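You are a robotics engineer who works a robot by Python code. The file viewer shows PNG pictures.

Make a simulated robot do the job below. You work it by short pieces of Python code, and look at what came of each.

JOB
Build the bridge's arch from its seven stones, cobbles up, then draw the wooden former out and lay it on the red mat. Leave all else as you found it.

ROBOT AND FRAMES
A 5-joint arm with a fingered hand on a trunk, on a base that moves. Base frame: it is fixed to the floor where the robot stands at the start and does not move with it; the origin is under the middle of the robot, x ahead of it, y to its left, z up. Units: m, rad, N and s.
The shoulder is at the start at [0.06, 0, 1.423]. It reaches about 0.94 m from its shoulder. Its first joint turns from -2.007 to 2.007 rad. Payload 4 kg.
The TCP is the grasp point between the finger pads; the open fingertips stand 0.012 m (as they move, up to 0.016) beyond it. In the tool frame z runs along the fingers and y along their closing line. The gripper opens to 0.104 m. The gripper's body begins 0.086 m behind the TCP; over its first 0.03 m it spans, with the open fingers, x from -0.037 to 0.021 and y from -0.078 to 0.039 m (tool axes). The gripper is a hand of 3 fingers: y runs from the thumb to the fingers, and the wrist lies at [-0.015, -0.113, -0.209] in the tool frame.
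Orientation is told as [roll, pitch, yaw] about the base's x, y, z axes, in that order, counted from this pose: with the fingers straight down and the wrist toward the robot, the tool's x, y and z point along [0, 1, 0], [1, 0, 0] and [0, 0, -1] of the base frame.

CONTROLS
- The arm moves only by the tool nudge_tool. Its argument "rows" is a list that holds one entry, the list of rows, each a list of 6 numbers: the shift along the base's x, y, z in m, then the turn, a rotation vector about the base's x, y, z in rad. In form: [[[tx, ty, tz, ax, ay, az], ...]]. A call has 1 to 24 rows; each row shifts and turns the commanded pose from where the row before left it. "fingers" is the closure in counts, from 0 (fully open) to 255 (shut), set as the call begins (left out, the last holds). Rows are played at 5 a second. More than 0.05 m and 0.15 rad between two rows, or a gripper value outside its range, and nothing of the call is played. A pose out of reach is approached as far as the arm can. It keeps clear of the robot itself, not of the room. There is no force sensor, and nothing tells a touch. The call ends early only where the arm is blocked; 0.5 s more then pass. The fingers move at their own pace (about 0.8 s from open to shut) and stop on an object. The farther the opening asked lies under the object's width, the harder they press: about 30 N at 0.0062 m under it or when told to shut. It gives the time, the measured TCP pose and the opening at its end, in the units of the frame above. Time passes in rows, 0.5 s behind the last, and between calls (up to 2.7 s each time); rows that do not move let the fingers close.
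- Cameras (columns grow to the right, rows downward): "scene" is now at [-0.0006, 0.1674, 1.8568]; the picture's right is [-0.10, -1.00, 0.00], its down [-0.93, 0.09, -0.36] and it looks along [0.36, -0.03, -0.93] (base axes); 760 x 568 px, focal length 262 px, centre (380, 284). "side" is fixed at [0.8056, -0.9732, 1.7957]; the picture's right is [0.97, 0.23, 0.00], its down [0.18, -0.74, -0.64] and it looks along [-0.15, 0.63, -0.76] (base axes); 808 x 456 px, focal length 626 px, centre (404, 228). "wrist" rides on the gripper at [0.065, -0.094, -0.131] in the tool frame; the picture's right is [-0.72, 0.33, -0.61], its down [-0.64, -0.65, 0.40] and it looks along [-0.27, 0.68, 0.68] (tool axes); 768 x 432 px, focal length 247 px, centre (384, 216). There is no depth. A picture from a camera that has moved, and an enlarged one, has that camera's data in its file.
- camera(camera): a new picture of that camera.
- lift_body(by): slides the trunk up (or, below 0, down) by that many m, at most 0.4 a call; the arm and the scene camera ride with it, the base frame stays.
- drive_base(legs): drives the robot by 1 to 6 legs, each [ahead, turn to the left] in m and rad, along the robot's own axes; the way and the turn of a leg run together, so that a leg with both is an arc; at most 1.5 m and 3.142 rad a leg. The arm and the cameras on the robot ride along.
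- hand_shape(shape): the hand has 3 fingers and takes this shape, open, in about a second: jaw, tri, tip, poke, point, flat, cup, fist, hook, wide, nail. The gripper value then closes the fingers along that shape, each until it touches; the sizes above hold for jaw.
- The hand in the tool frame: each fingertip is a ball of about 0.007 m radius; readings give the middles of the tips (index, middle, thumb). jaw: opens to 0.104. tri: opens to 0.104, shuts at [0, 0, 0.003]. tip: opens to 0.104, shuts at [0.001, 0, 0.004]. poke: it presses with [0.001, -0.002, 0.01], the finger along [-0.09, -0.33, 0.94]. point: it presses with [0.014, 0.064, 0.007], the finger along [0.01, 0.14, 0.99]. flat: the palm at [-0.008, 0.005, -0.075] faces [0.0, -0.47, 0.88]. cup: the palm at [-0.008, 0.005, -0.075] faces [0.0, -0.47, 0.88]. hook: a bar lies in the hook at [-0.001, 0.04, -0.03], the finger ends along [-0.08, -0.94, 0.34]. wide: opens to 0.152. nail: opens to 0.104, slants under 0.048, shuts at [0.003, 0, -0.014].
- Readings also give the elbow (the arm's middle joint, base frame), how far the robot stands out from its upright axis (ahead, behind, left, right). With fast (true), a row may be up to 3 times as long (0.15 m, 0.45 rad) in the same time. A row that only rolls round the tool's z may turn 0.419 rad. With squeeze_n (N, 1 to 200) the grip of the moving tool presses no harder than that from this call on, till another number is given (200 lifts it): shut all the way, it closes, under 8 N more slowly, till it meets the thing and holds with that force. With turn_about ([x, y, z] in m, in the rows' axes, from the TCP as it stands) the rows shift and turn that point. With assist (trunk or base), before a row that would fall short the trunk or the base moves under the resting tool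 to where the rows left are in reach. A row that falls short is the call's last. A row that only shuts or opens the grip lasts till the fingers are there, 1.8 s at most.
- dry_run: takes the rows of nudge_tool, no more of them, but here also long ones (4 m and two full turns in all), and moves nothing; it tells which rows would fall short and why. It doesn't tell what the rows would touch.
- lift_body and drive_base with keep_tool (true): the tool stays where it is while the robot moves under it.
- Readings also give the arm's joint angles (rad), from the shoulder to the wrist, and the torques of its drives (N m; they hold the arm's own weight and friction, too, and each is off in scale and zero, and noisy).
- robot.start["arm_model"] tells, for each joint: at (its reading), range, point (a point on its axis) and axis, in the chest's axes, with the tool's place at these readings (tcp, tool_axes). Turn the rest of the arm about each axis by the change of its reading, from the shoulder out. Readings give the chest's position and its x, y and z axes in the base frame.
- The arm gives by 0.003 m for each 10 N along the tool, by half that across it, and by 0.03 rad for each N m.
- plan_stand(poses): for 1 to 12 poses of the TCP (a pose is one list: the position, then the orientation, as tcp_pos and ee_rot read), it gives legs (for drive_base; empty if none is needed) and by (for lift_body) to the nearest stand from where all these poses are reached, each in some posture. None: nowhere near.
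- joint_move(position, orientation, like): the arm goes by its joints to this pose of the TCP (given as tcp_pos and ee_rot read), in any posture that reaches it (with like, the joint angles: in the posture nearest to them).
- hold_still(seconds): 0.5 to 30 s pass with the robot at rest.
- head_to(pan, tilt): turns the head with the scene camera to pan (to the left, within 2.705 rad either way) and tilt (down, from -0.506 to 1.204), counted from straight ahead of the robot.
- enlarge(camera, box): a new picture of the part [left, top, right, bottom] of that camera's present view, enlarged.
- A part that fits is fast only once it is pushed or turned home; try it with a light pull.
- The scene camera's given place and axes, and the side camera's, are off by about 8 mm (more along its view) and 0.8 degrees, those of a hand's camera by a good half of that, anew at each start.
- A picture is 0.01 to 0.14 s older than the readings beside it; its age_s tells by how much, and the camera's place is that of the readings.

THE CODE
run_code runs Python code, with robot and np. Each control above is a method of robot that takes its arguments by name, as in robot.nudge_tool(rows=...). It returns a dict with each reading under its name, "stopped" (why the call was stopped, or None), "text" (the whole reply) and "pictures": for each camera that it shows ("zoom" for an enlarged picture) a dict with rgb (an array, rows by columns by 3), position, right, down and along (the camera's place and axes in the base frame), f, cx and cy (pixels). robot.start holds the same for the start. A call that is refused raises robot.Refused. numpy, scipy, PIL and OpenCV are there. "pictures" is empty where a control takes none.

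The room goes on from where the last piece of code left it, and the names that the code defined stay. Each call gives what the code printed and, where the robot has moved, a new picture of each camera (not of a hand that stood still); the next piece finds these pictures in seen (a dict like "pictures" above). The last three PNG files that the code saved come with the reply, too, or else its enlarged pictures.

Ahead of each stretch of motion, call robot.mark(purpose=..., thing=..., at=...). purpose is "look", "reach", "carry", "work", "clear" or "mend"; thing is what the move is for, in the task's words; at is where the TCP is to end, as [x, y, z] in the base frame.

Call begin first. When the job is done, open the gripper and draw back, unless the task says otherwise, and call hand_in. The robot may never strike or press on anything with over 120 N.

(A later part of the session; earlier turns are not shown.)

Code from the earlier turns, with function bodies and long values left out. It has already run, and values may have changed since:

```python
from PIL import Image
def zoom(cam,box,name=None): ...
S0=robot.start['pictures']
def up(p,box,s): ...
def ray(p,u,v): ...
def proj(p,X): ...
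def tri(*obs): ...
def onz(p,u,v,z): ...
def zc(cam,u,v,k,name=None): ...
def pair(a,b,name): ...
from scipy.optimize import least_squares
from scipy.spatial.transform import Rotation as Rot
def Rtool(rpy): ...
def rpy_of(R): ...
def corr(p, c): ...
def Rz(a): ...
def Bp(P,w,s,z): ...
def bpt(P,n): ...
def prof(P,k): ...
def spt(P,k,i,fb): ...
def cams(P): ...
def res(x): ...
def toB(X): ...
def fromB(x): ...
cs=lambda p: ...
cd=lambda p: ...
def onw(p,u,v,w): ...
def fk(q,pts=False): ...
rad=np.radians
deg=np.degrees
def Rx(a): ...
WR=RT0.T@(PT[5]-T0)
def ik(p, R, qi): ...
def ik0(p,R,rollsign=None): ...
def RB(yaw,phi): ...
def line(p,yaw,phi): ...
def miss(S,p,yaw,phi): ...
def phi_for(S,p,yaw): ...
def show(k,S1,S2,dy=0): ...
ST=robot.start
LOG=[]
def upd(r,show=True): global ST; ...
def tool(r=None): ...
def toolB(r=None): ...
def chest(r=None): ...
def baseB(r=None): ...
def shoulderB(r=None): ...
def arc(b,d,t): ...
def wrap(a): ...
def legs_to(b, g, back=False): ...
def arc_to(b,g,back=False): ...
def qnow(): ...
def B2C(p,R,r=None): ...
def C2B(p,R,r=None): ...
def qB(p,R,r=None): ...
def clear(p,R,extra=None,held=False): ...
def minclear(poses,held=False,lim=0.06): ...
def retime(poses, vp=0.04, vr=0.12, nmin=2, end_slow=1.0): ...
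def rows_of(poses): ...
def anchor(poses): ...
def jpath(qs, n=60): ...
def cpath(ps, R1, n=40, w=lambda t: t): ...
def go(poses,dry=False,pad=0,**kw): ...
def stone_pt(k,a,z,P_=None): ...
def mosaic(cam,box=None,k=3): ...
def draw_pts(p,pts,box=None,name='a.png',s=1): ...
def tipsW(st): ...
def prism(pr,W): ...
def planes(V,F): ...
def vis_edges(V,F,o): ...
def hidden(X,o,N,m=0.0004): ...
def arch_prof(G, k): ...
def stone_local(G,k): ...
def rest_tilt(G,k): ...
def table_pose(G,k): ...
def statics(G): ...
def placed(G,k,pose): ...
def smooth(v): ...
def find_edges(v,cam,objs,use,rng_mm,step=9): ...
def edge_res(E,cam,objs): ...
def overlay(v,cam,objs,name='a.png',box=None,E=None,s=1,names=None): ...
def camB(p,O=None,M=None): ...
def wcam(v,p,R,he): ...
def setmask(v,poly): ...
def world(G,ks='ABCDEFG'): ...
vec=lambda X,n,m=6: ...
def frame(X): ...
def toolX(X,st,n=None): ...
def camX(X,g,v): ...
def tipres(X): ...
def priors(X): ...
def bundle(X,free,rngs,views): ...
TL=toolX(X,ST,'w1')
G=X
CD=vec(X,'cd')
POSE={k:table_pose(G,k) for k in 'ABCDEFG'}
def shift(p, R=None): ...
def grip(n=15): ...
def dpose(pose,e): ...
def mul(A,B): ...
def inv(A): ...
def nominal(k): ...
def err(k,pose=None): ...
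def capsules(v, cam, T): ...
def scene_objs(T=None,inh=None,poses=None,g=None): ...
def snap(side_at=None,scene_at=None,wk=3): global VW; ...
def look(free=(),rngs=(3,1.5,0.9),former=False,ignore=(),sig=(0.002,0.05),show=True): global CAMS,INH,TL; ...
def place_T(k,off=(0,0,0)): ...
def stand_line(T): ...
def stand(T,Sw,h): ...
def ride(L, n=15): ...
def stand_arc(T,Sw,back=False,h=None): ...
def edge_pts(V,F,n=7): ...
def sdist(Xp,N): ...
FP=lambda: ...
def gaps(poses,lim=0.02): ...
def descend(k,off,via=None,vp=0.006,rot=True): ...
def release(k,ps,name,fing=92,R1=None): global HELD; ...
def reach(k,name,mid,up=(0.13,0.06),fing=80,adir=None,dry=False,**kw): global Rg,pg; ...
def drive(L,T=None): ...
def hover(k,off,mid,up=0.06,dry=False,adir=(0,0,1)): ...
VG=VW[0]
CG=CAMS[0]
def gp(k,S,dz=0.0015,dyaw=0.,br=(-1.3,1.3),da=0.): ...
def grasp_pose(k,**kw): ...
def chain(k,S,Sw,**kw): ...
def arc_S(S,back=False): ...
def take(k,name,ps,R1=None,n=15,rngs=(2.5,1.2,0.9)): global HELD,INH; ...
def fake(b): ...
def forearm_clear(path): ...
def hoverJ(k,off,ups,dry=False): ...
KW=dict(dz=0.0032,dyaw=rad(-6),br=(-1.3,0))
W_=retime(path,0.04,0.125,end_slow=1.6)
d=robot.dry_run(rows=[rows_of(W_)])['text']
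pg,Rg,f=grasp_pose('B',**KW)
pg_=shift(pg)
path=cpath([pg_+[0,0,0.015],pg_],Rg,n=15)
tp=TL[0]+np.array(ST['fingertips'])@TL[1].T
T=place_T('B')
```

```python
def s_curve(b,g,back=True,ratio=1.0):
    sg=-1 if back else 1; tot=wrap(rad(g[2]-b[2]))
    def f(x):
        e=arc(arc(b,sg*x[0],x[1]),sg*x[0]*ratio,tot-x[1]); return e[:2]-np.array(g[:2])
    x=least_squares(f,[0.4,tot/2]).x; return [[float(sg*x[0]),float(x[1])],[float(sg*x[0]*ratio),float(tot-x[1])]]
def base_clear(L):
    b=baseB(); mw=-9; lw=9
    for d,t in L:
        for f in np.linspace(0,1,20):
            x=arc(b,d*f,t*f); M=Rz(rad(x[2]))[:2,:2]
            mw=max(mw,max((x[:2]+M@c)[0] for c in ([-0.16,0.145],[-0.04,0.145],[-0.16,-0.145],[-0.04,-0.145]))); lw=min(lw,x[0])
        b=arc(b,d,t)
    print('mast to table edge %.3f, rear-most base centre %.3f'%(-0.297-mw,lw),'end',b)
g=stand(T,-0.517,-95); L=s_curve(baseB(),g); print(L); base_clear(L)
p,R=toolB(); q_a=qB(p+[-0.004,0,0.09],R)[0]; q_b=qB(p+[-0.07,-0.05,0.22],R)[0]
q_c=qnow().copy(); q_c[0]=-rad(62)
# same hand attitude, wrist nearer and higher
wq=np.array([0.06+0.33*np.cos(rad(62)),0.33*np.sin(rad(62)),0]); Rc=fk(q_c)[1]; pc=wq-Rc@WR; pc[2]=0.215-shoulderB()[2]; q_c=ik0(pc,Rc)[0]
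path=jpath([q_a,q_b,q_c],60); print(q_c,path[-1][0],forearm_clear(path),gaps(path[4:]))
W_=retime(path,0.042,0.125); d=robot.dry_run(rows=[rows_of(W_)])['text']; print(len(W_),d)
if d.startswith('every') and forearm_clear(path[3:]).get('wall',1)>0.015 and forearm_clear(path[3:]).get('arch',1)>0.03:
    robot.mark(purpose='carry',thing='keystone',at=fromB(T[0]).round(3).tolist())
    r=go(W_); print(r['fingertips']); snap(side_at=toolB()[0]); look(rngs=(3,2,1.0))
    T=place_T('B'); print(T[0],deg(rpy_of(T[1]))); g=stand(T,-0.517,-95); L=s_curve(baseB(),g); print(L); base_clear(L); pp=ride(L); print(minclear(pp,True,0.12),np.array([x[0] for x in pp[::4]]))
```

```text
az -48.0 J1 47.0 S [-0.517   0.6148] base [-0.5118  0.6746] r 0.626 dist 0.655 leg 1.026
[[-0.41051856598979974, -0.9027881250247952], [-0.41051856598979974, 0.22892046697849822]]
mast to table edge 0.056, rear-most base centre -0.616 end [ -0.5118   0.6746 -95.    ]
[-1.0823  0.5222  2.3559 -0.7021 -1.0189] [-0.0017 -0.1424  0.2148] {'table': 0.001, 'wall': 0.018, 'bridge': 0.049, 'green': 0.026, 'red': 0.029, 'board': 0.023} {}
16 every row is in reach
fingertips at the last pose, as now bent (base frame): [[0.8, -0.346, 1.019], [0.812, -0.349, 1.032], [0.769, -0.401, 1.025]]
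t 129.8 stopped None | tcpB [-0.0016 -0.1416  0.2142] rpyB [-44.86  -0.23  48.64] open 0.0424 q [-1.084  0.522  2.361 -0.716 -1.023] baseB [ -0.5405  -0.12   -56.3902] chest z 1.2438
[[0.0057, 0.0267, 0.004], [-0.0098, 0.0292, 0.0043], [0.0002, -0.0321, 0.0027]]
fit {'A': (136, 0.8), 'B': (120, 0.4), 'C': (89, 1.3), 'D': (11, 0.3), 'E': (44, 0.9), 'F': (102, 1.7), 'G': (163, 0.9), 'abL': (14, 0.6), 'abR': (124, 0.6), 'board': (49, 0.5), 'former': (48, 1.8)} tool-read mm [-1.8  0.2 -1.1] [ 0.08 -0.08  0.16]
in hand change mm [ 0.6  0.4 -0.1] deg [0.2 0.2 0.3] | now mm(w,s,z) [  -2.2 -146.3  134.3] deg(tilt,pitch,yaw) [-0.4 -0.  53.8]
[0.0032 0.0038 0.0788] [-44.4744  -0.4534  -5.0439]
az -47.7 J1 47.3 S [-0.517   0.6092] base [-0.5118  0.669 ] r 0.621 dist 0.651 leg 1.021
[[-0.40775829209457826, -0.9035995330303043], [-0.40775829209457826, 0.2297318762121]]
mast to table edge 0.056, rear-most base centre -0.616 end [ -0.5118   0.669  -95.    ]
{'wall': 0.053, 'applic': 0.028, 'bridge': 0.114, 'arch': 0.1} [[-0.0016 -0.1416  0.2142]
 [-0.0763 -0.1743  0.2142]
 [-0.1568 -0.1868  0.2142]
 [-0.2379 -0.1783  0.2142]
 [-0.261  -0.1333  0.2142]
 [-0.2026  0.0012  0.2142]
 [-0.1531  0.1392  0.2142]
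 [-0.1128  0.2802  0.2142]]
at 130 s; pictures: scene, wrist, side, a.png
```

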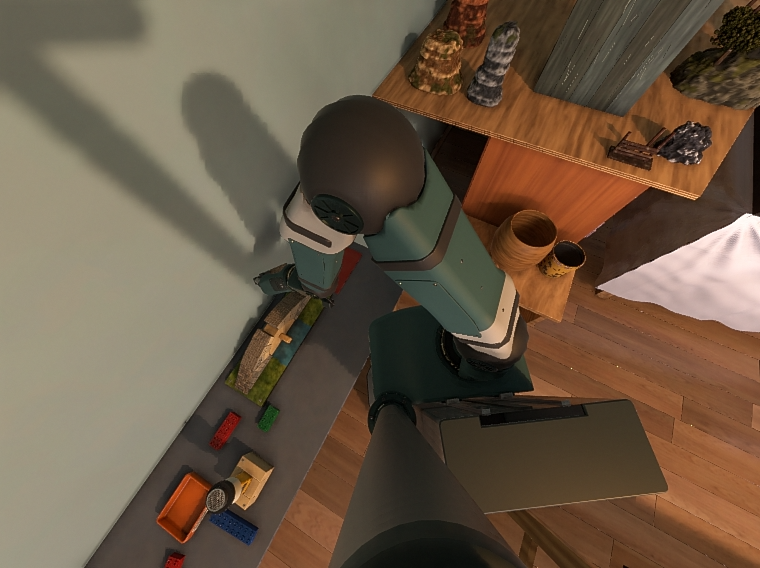

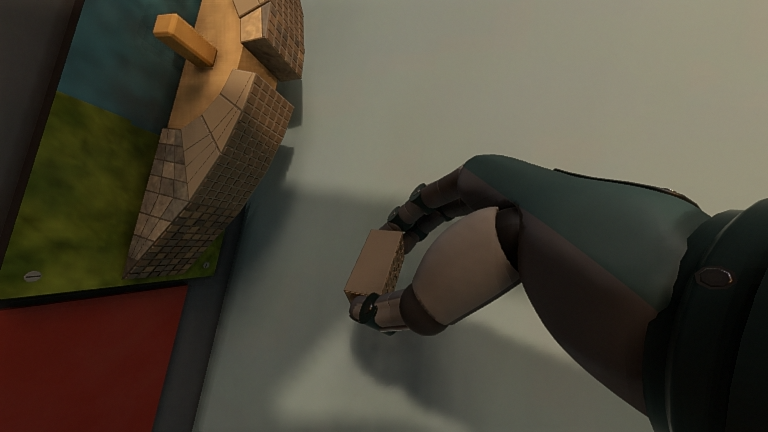

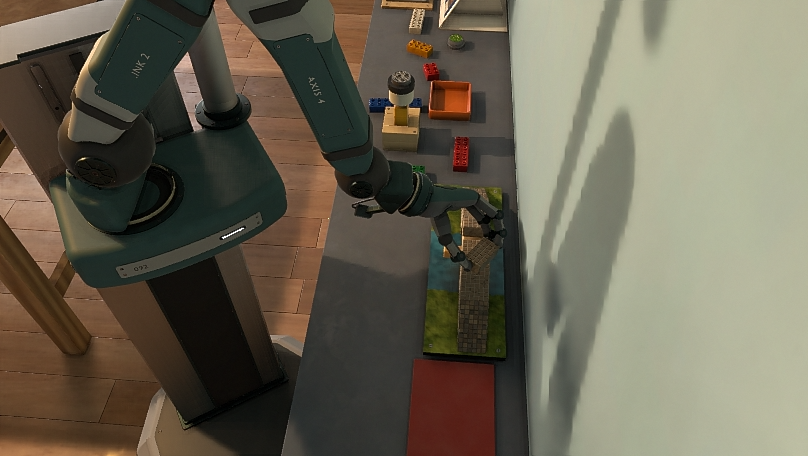

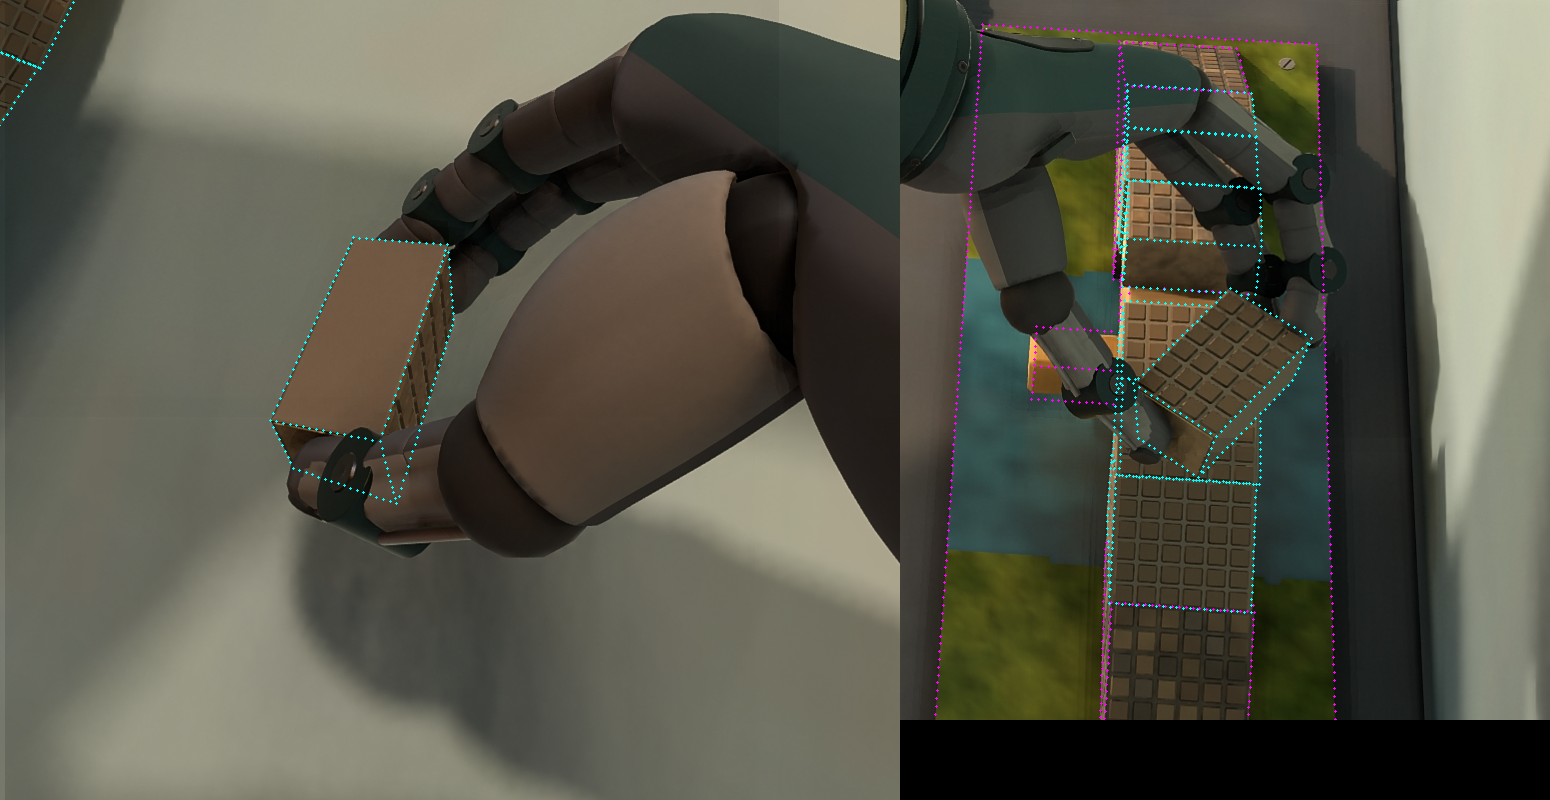

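```python
POSE['A']=(nominal('A')[0]+[0.0004,-0.0001,0.0001],np.eye(3)); POSE['C']=(nominal('C')[0]+[-0.0005,-0.0002,0.0004],np.eye(3))
r=drive(L,T)
if not r['stopped']:
    T=place_T('B',(0,0,0.032))
    path=cpath([[-0.06,0.15,0.225],[0.0,0.01,0.19],T[0]+[0,0,0.035],T[0]],T[1],n=50,w=lambda t:min(1,t/0.8)); g=gaps(path); print('res',deg(cpath.er),cpath.q,forearm_clear(path),g)
    W_=retime(path,0.038,0.115,end_slow=1.6); d=robot.dry_run(rows=[rows_of(W_)])['text']; print(len(W_),d)
    if d.startswith('every') and min(g.values())>3 and forearm_clear(path)['applic']>0.025:
        go(W_); snap(side_at=toolB()[0]); look(free=['A','C'],sig=(0.0007,0.01))
```

```text
t 134.7 stopped None | tcpB [-0.1081  0.3078  0.2149] rpyB [-44.63  -0.17   9.8 ] open 0.0425 q [-1.084  0.522  2.361 -0.712 -1.023] baseB [ -0.5123   0.6627 -95.3034] chest z 1.2417
miss deg 0.46
res 0.30510103294622803 [-0.8359  1.285   1.0523 -0.1667 -1.0115] {'wall': 0.019, 'applic': 0.049, 'bridge': 0.037, 'arch': 0.016} {'A': 6.9, 'f_A': 8.4, 'C': 6.6, 'f_C': 14.1}
14 every row is in reach
fingertips at the last pose, as now bent (base frame): [[0.797, -0.221, 0.916], [0.8, -0.233, 0.928], [0.738, -0.228, 0.92]]
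t 137.8 stopped None | tcpB [0.0035 0.0029 0.1096] rpyB [-44.4   -0.46  -4.81] open 0.0427 q [-0.836  1.29   1.047 -0.166 -1.012] baseB [ -0.5114   0.6625 -95.3034] chest z 1.243
fit {'A': (107, 0.8), 'B': (114, 0.7), 'C': (91, 0.5), 'D': (125, 1.2), 'E': (125, 1.0), 'F': (89, 0.9), 'G': (86, 0.9), 'abL': (75, 1.2), 'abR': (28, 0.4), 'board': (28, 0.2), 'former': (43, 0.9)} tool-read mm [-0.2  1.5  0.1] [-0.14  0.09 -0.03]
in hand change mm [-0.9  0.7  1.1] deg [ 0.2 -0.5 -0.6] | now mm(w,s,z) [ 0.7 -1.  30.7] deg(tilt,pitch,yaw) [-0.5  0.7  0.5]
A mm(w,s,z) [ 0.9 -0.  -0.3] deg(tilt,pitch,yaw) [ 0.7  0.1 -0. ]
C mm(w,s,z) [-0.4 -0.1 -0.3] deg(tilt,pitch,yaw) [-0.3  0.6 -0. ]
at 138 s; pictures: scene, wrist, side, a.png
```

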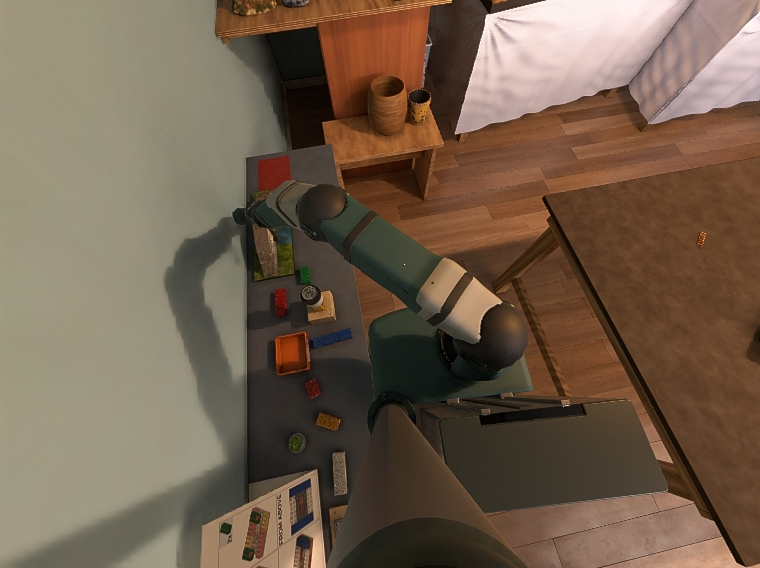

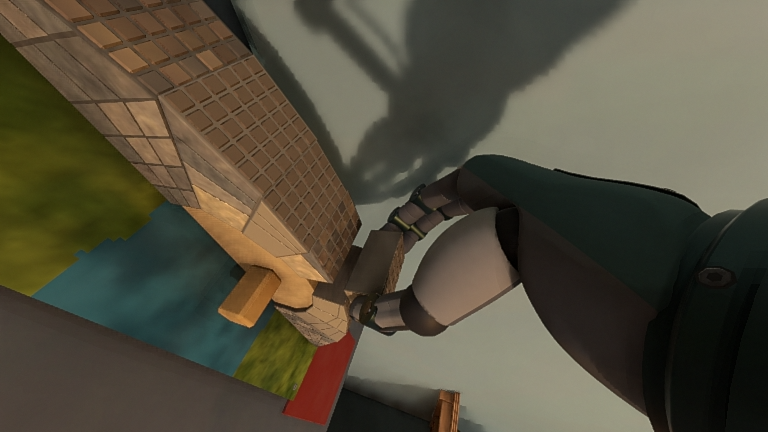

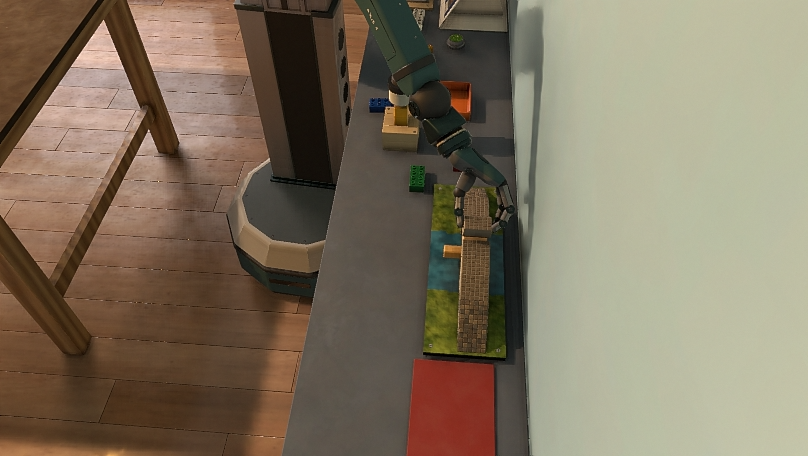

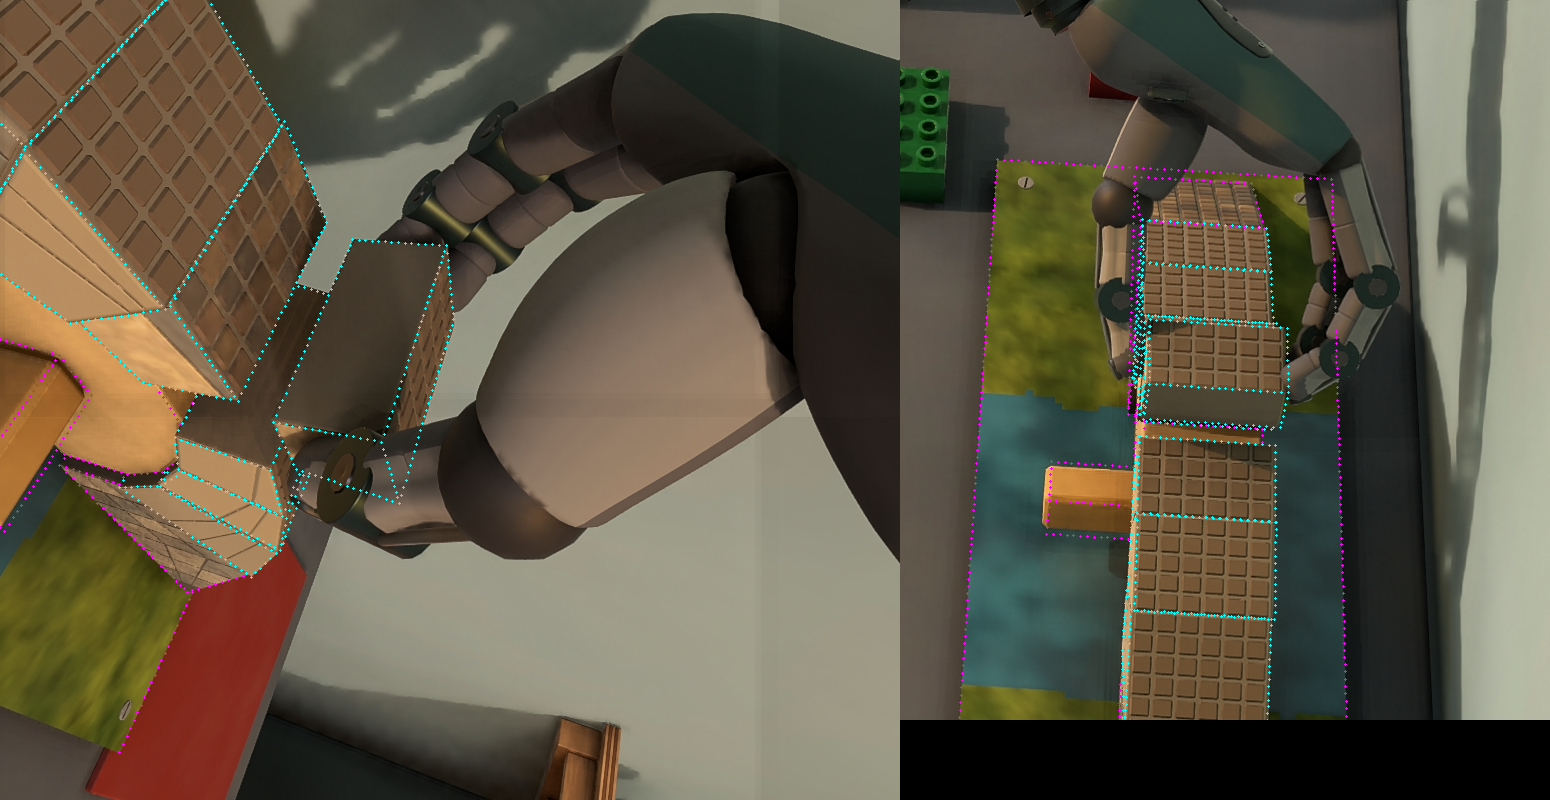

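```python
r=descend('B',(0.0001,-0.0005,0.009),via=(0,0,0.012),vp=0.009,rot=True); print(r['joint torques'],LOG[-2]['joint torques'],r['fingertips'])
snap(side_at=toolB()[0],scene_at=toolB()[0]); look(rngs=(2,1.0))
a=zc('wrist',375,270,5); u=proj(camB(corr(S0['side'],CD)),np.array([0,0,0.085])); b=zc('side',*u,10); pair(a,b,'b.png')
```

```text
move mm [ -0.6   0.4 -21.7] rot [ 0.47 -0.62 -0.56] residual 0.1
t 139.0 stopped None | tcpB [0.0032 0.004  0.0885] rpyB [-44.06  -1.2   -5.39] open 0.0427 q [-0.834  1.344  1.009 -0.185 -0.995] baseB [ -0.5113   0.6624 -95.3034] chest z 1.243
[-0.69, -24.18, -0.34, -7.72, 0.11, -1.03, -0.01] [-0.48, -25.05, -0.36, -7.67, 0.14, -1.15, -0.04] [[0.0053, 0.0259, 0.0038], [-0.0103, 0.0274, 0.0026], [0.0006, -0.0317, 0.002]]
fit {'A': (86, 0.7), 'B': (75, 0.5), 'C': (63, 0.5), 'D': (159, 1.2), 'E': (144, 1.0), 'F': (91, 0.9), 'G': (134, 1.1), 'abL': (92, 0.9), 'abR': (73, 0.6), 'board': (53, 0.3), 'former': (27, 0.3)} tool-read mm [ 0.   0.4 -0.3] [-0.08  0.13 -0.05]
in hand change mm [-0.1 -0.4 -0.4] deg [ 0.1  0.4 -0.1] | now mm(w,s,z) [ 0.2 -0.6  9.4] deg(tilt,pitch,yaw) [ 0.3 -0.  -0.1]
at 139 s; pictures: scene, wrist, side, a.png, b.png
```

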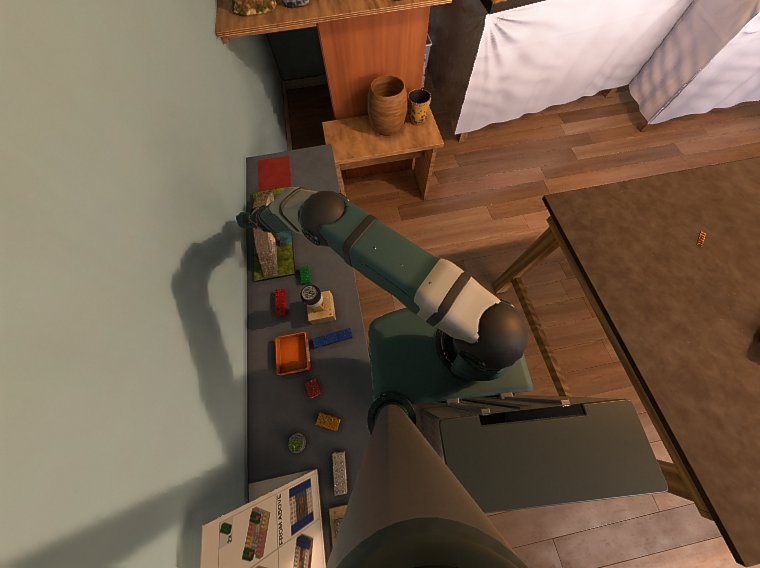

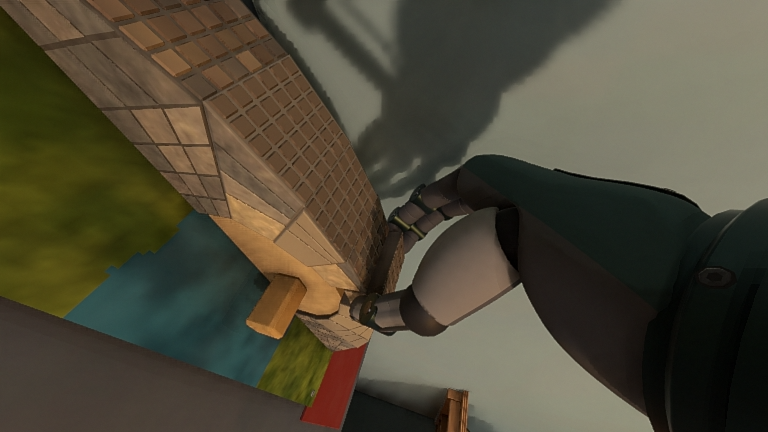

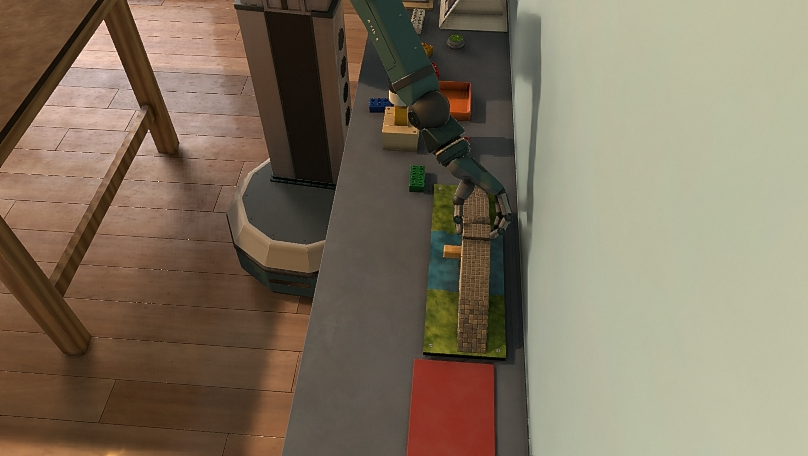

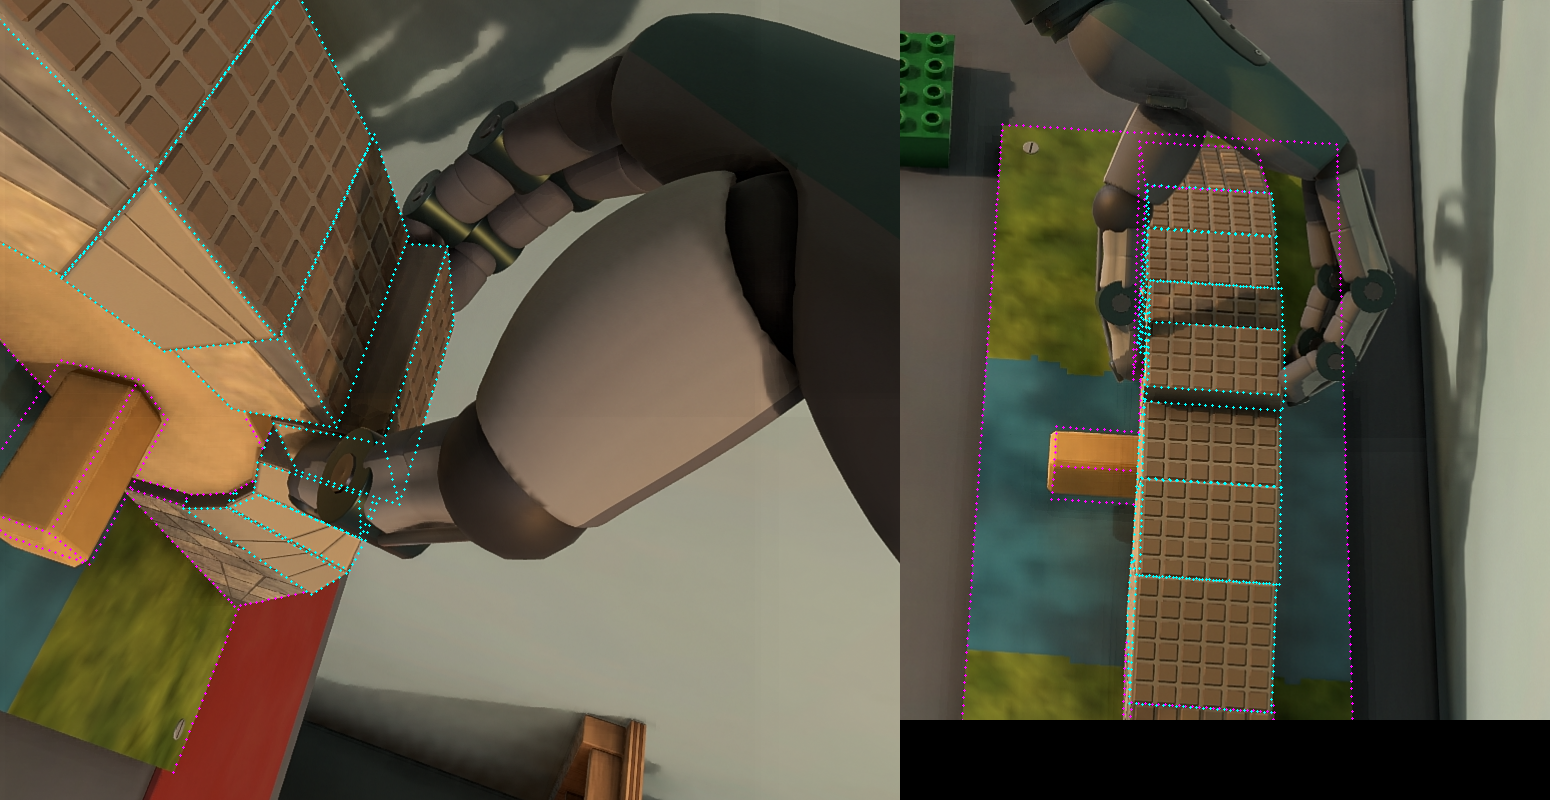

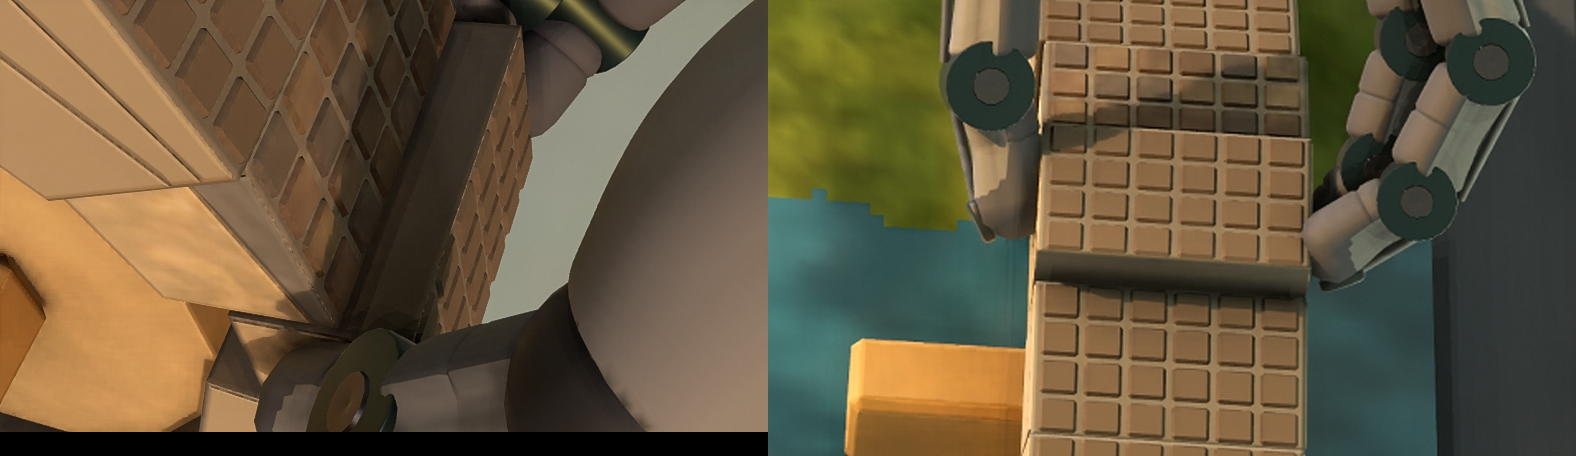

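```python
robot.mark(purpose='work',thing='keystone',at=fromB(place_T('B')[0]).round(3).tolist())
r=descend('B',(0.0,-0.0002,-0.0008),vp=0.003,rot=False); print(r['joint torques'],LOG[-2]['joint torques'],r['fingertips'])
snap(side_at=toolB()[0]); look(free=['A','C'],rngs=(2,1.0),sig=(0.0007,0.01))
a=zc('wrist',360,270,4); b=zc('side',*u,10); pair(a,b,'b.png')
```

```text
move mm [ -0.2   0.4 -10.2] rot [ 0.03 -0.03  0.05] residual 0.06
t 140.5 stopped None | tcpB [0.0043 0.0053 0.0799] rpyB [-44.06  -1.32  -5.39] open 0.0419 q [-0.836  1.367  0.991 -0.192 -0.997] baseB [ -0.5116   0.6627 -95.3034] chest z 1.2431
[-1.48, -21.87, -0.37, -6.36, 0.12, -0.46, 0.11] [-0.69, -24.18, -0.34, -7.72, 0.11, -1.03, -0.01] [[0.0053, 0.0259, 0.0038], [-0.0107, 0.0277, 0.0041], [-0.0002, -0.0333, 0.0032]]
fit {'A': (90, 0.6), 'B': (66, 0.5), 'C': (59, 0.3), 'D': (116, 1.2), 'E': (130, 0.8), 'F': (78, 0.9), 'G': (109, 1.1), 'abL': (58, 1.4), 'abR': (46, 0.6), 'board': (27, 0.3), 'former': (21, 0.2)} tool-read mm [-0.9 -0.2 -0.5] [-0.14  0.2   0.03]
in hand change mm [0.2 0.2 0.1] deg [-1.1  0.8  0.9] | now mm(w,s,z) [0.7 0.2 0.4] deg(tilt,pitch,yaw) [ 0.9 -1.6  0.1]
A mm(w,s,z) [0.6 0.2 0.1] deg(tilt,pitch,yaw) [ 0.4  0.3 -0. ]
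C mm(w,s,z) [-0.5 -0.2 -0.5] deg(tilt,pitch,yaw) [-0.7  0.7  0.3]
at 140 s; pictures: scene, wrist, side, a.png, b.png
```

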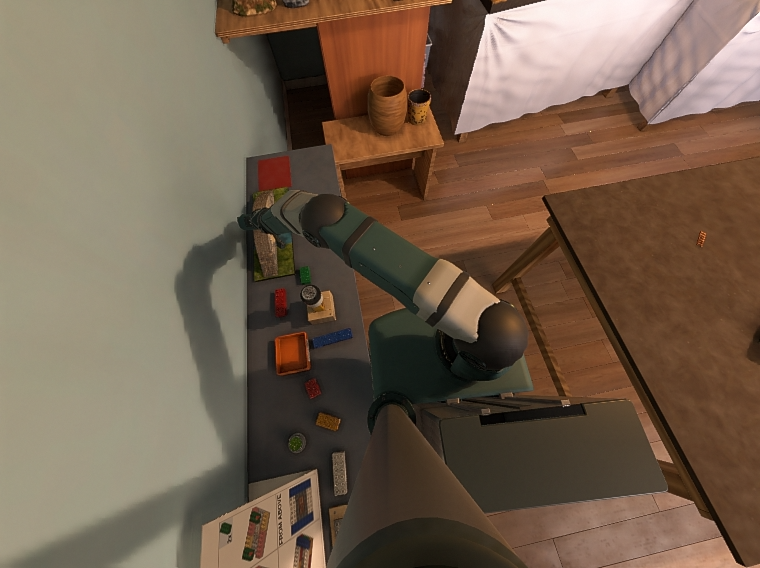

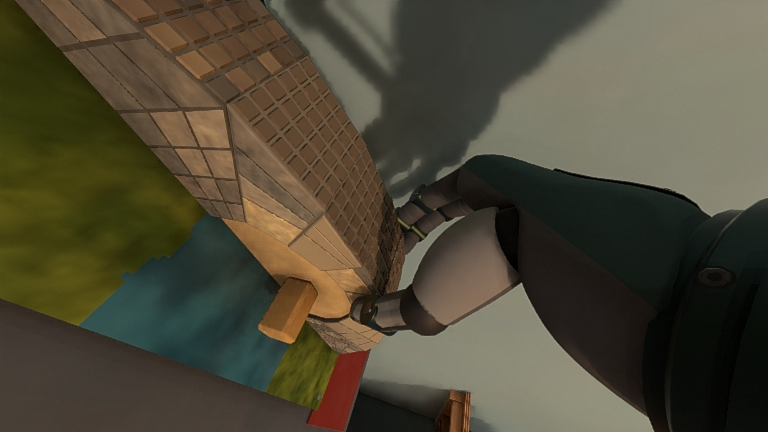

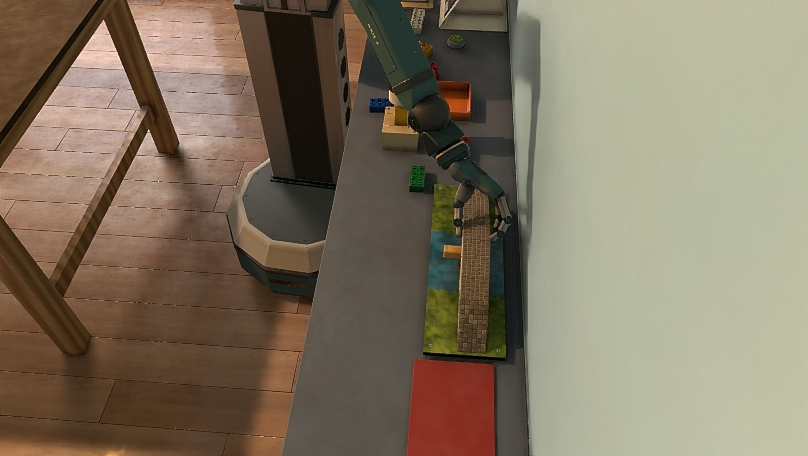

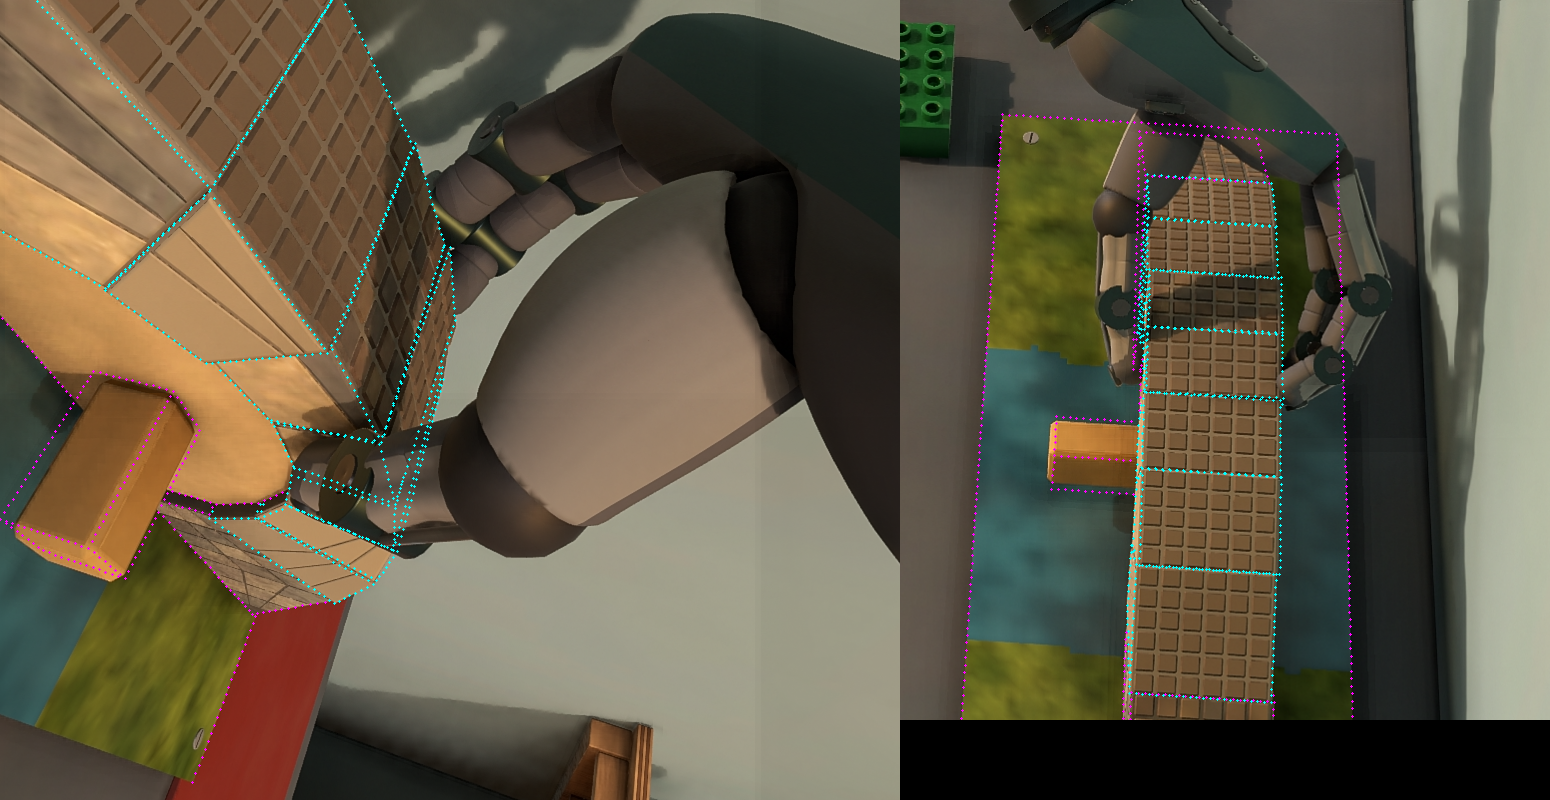

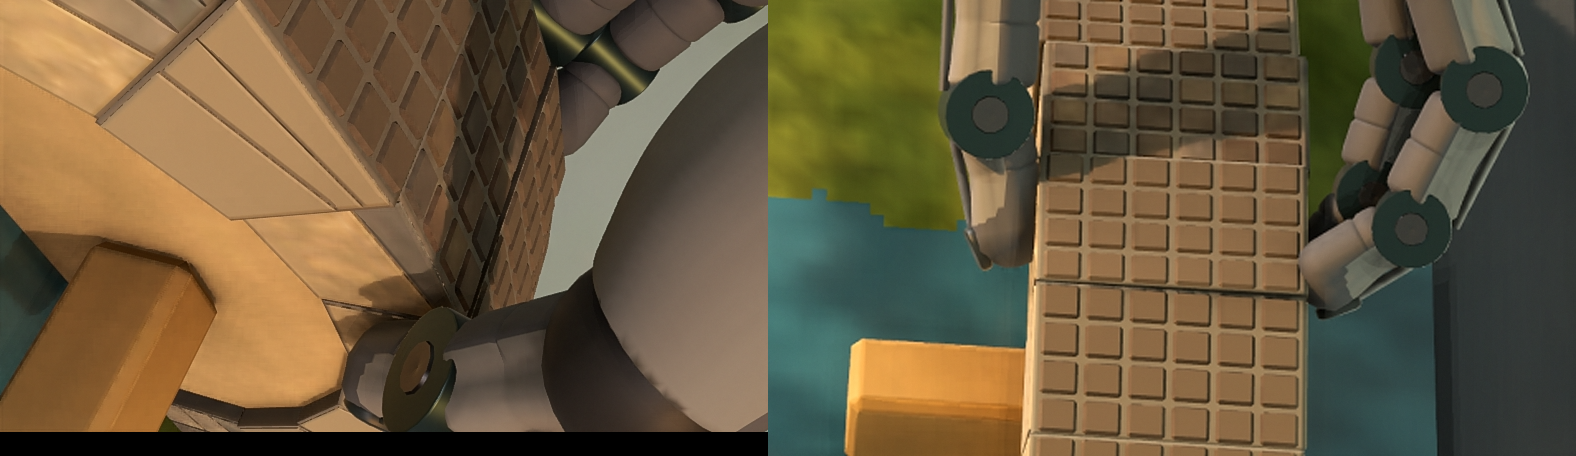

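```python
POSE['B']=(nominal('B')[0]+[0.0003,0.0,0.0005],np.eye(3)); POSE['A']=(nominal('A')[0]+[0.0006,0.0001,0.0],np.eye(3)); POSE['C']=(nominal('C')[0]+[-0.0005,-0.0002,-0.0001],np.eye(3))
r=release('B',[[-0.001,0.003,0.045],[-0.02,0.02,0.065],[-0.075,0.04,0.06]],'keystone')
snap(side_at=[0,0.0,0.05],scene_at=[0,0,0.05]); look(free=['B'],former=True,rngs=(1.5,0.9),sig=(0.001,0.015))
_statics=statics
PG=dict(ph=0.009,pz=0.027,pl=0.035,pc=0.002); G.update(PG)
def statics(G):
    o=_statics(G); h,c,z=G['ph'],G['pc'],G['pz']
    V,F=prism([[-h+c,z-h],[h-c,z-h],[h,z-h+c],[h,z+h-c],[h-c,z+h],[-h+c,z+h],[-h,z+h-c],[-h,z-h+c]],G['pl'])
    o['peg']=((V+[-G['Wf']/2-G['pl']/2,0,0])@Rz(G['fa']).T+[G['fw'],G['fs'],0],F); return o
ob=scene_objs()
ims=[overlay(VG,CG,ob,None,[480,480,900,830],names=['peg'])]
for v,c in zip(VW[:2],CAMS[:2]):
    uu=proj(c,np.array([-0.04,0,0.027])); ims.append(overlay(v,c,ob,None,[uu[0]-105,uu[1]-87,uu[0]+105,uu[1]+88],s=2,names=['peg']))
Image.fromarray(np.hstack([np.pad(i,((0,360-i.shape[0]),(0,0),(0,0))) for i in ims])).save('c.png')
```

```text
t 143.1 stopped None | tcpB [-0.0715  0.0446  0.1392] rpyB [-44.63  -0.57  -7.05] open 0.0688 q [-0.798  1.033  1.525 -0.391 -1.014] baseB [ -0.5114   0.6625 -95.3034] chest z 1.243
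fit {'A': (116, 1.0), 'B': (103, 0.8), 'C': (105, 1.1), 'D': (169, 1.0), 'E': (166, 1.0), 'F': (124, 1.2), 'G': (126, 1.2), 'abL': (154, 0.6), 'abR': (82, 0.9), 'board': (98, 0.3), 'former': (24, 0.1)} tool-read mm [-0.1  0.5 -1. ] [0.09 0.15 0.17]
B mm(w,s,z) [-0.2  0.6  0.3] deg(tilt,pitch,yaw) [ 0.7 -0.2  0.4]
former w,s mm, yaw 0.1 -0.2 -0.06
at 143 s; pictures: scene, wrist, side, a.png, b.png, c.png
```

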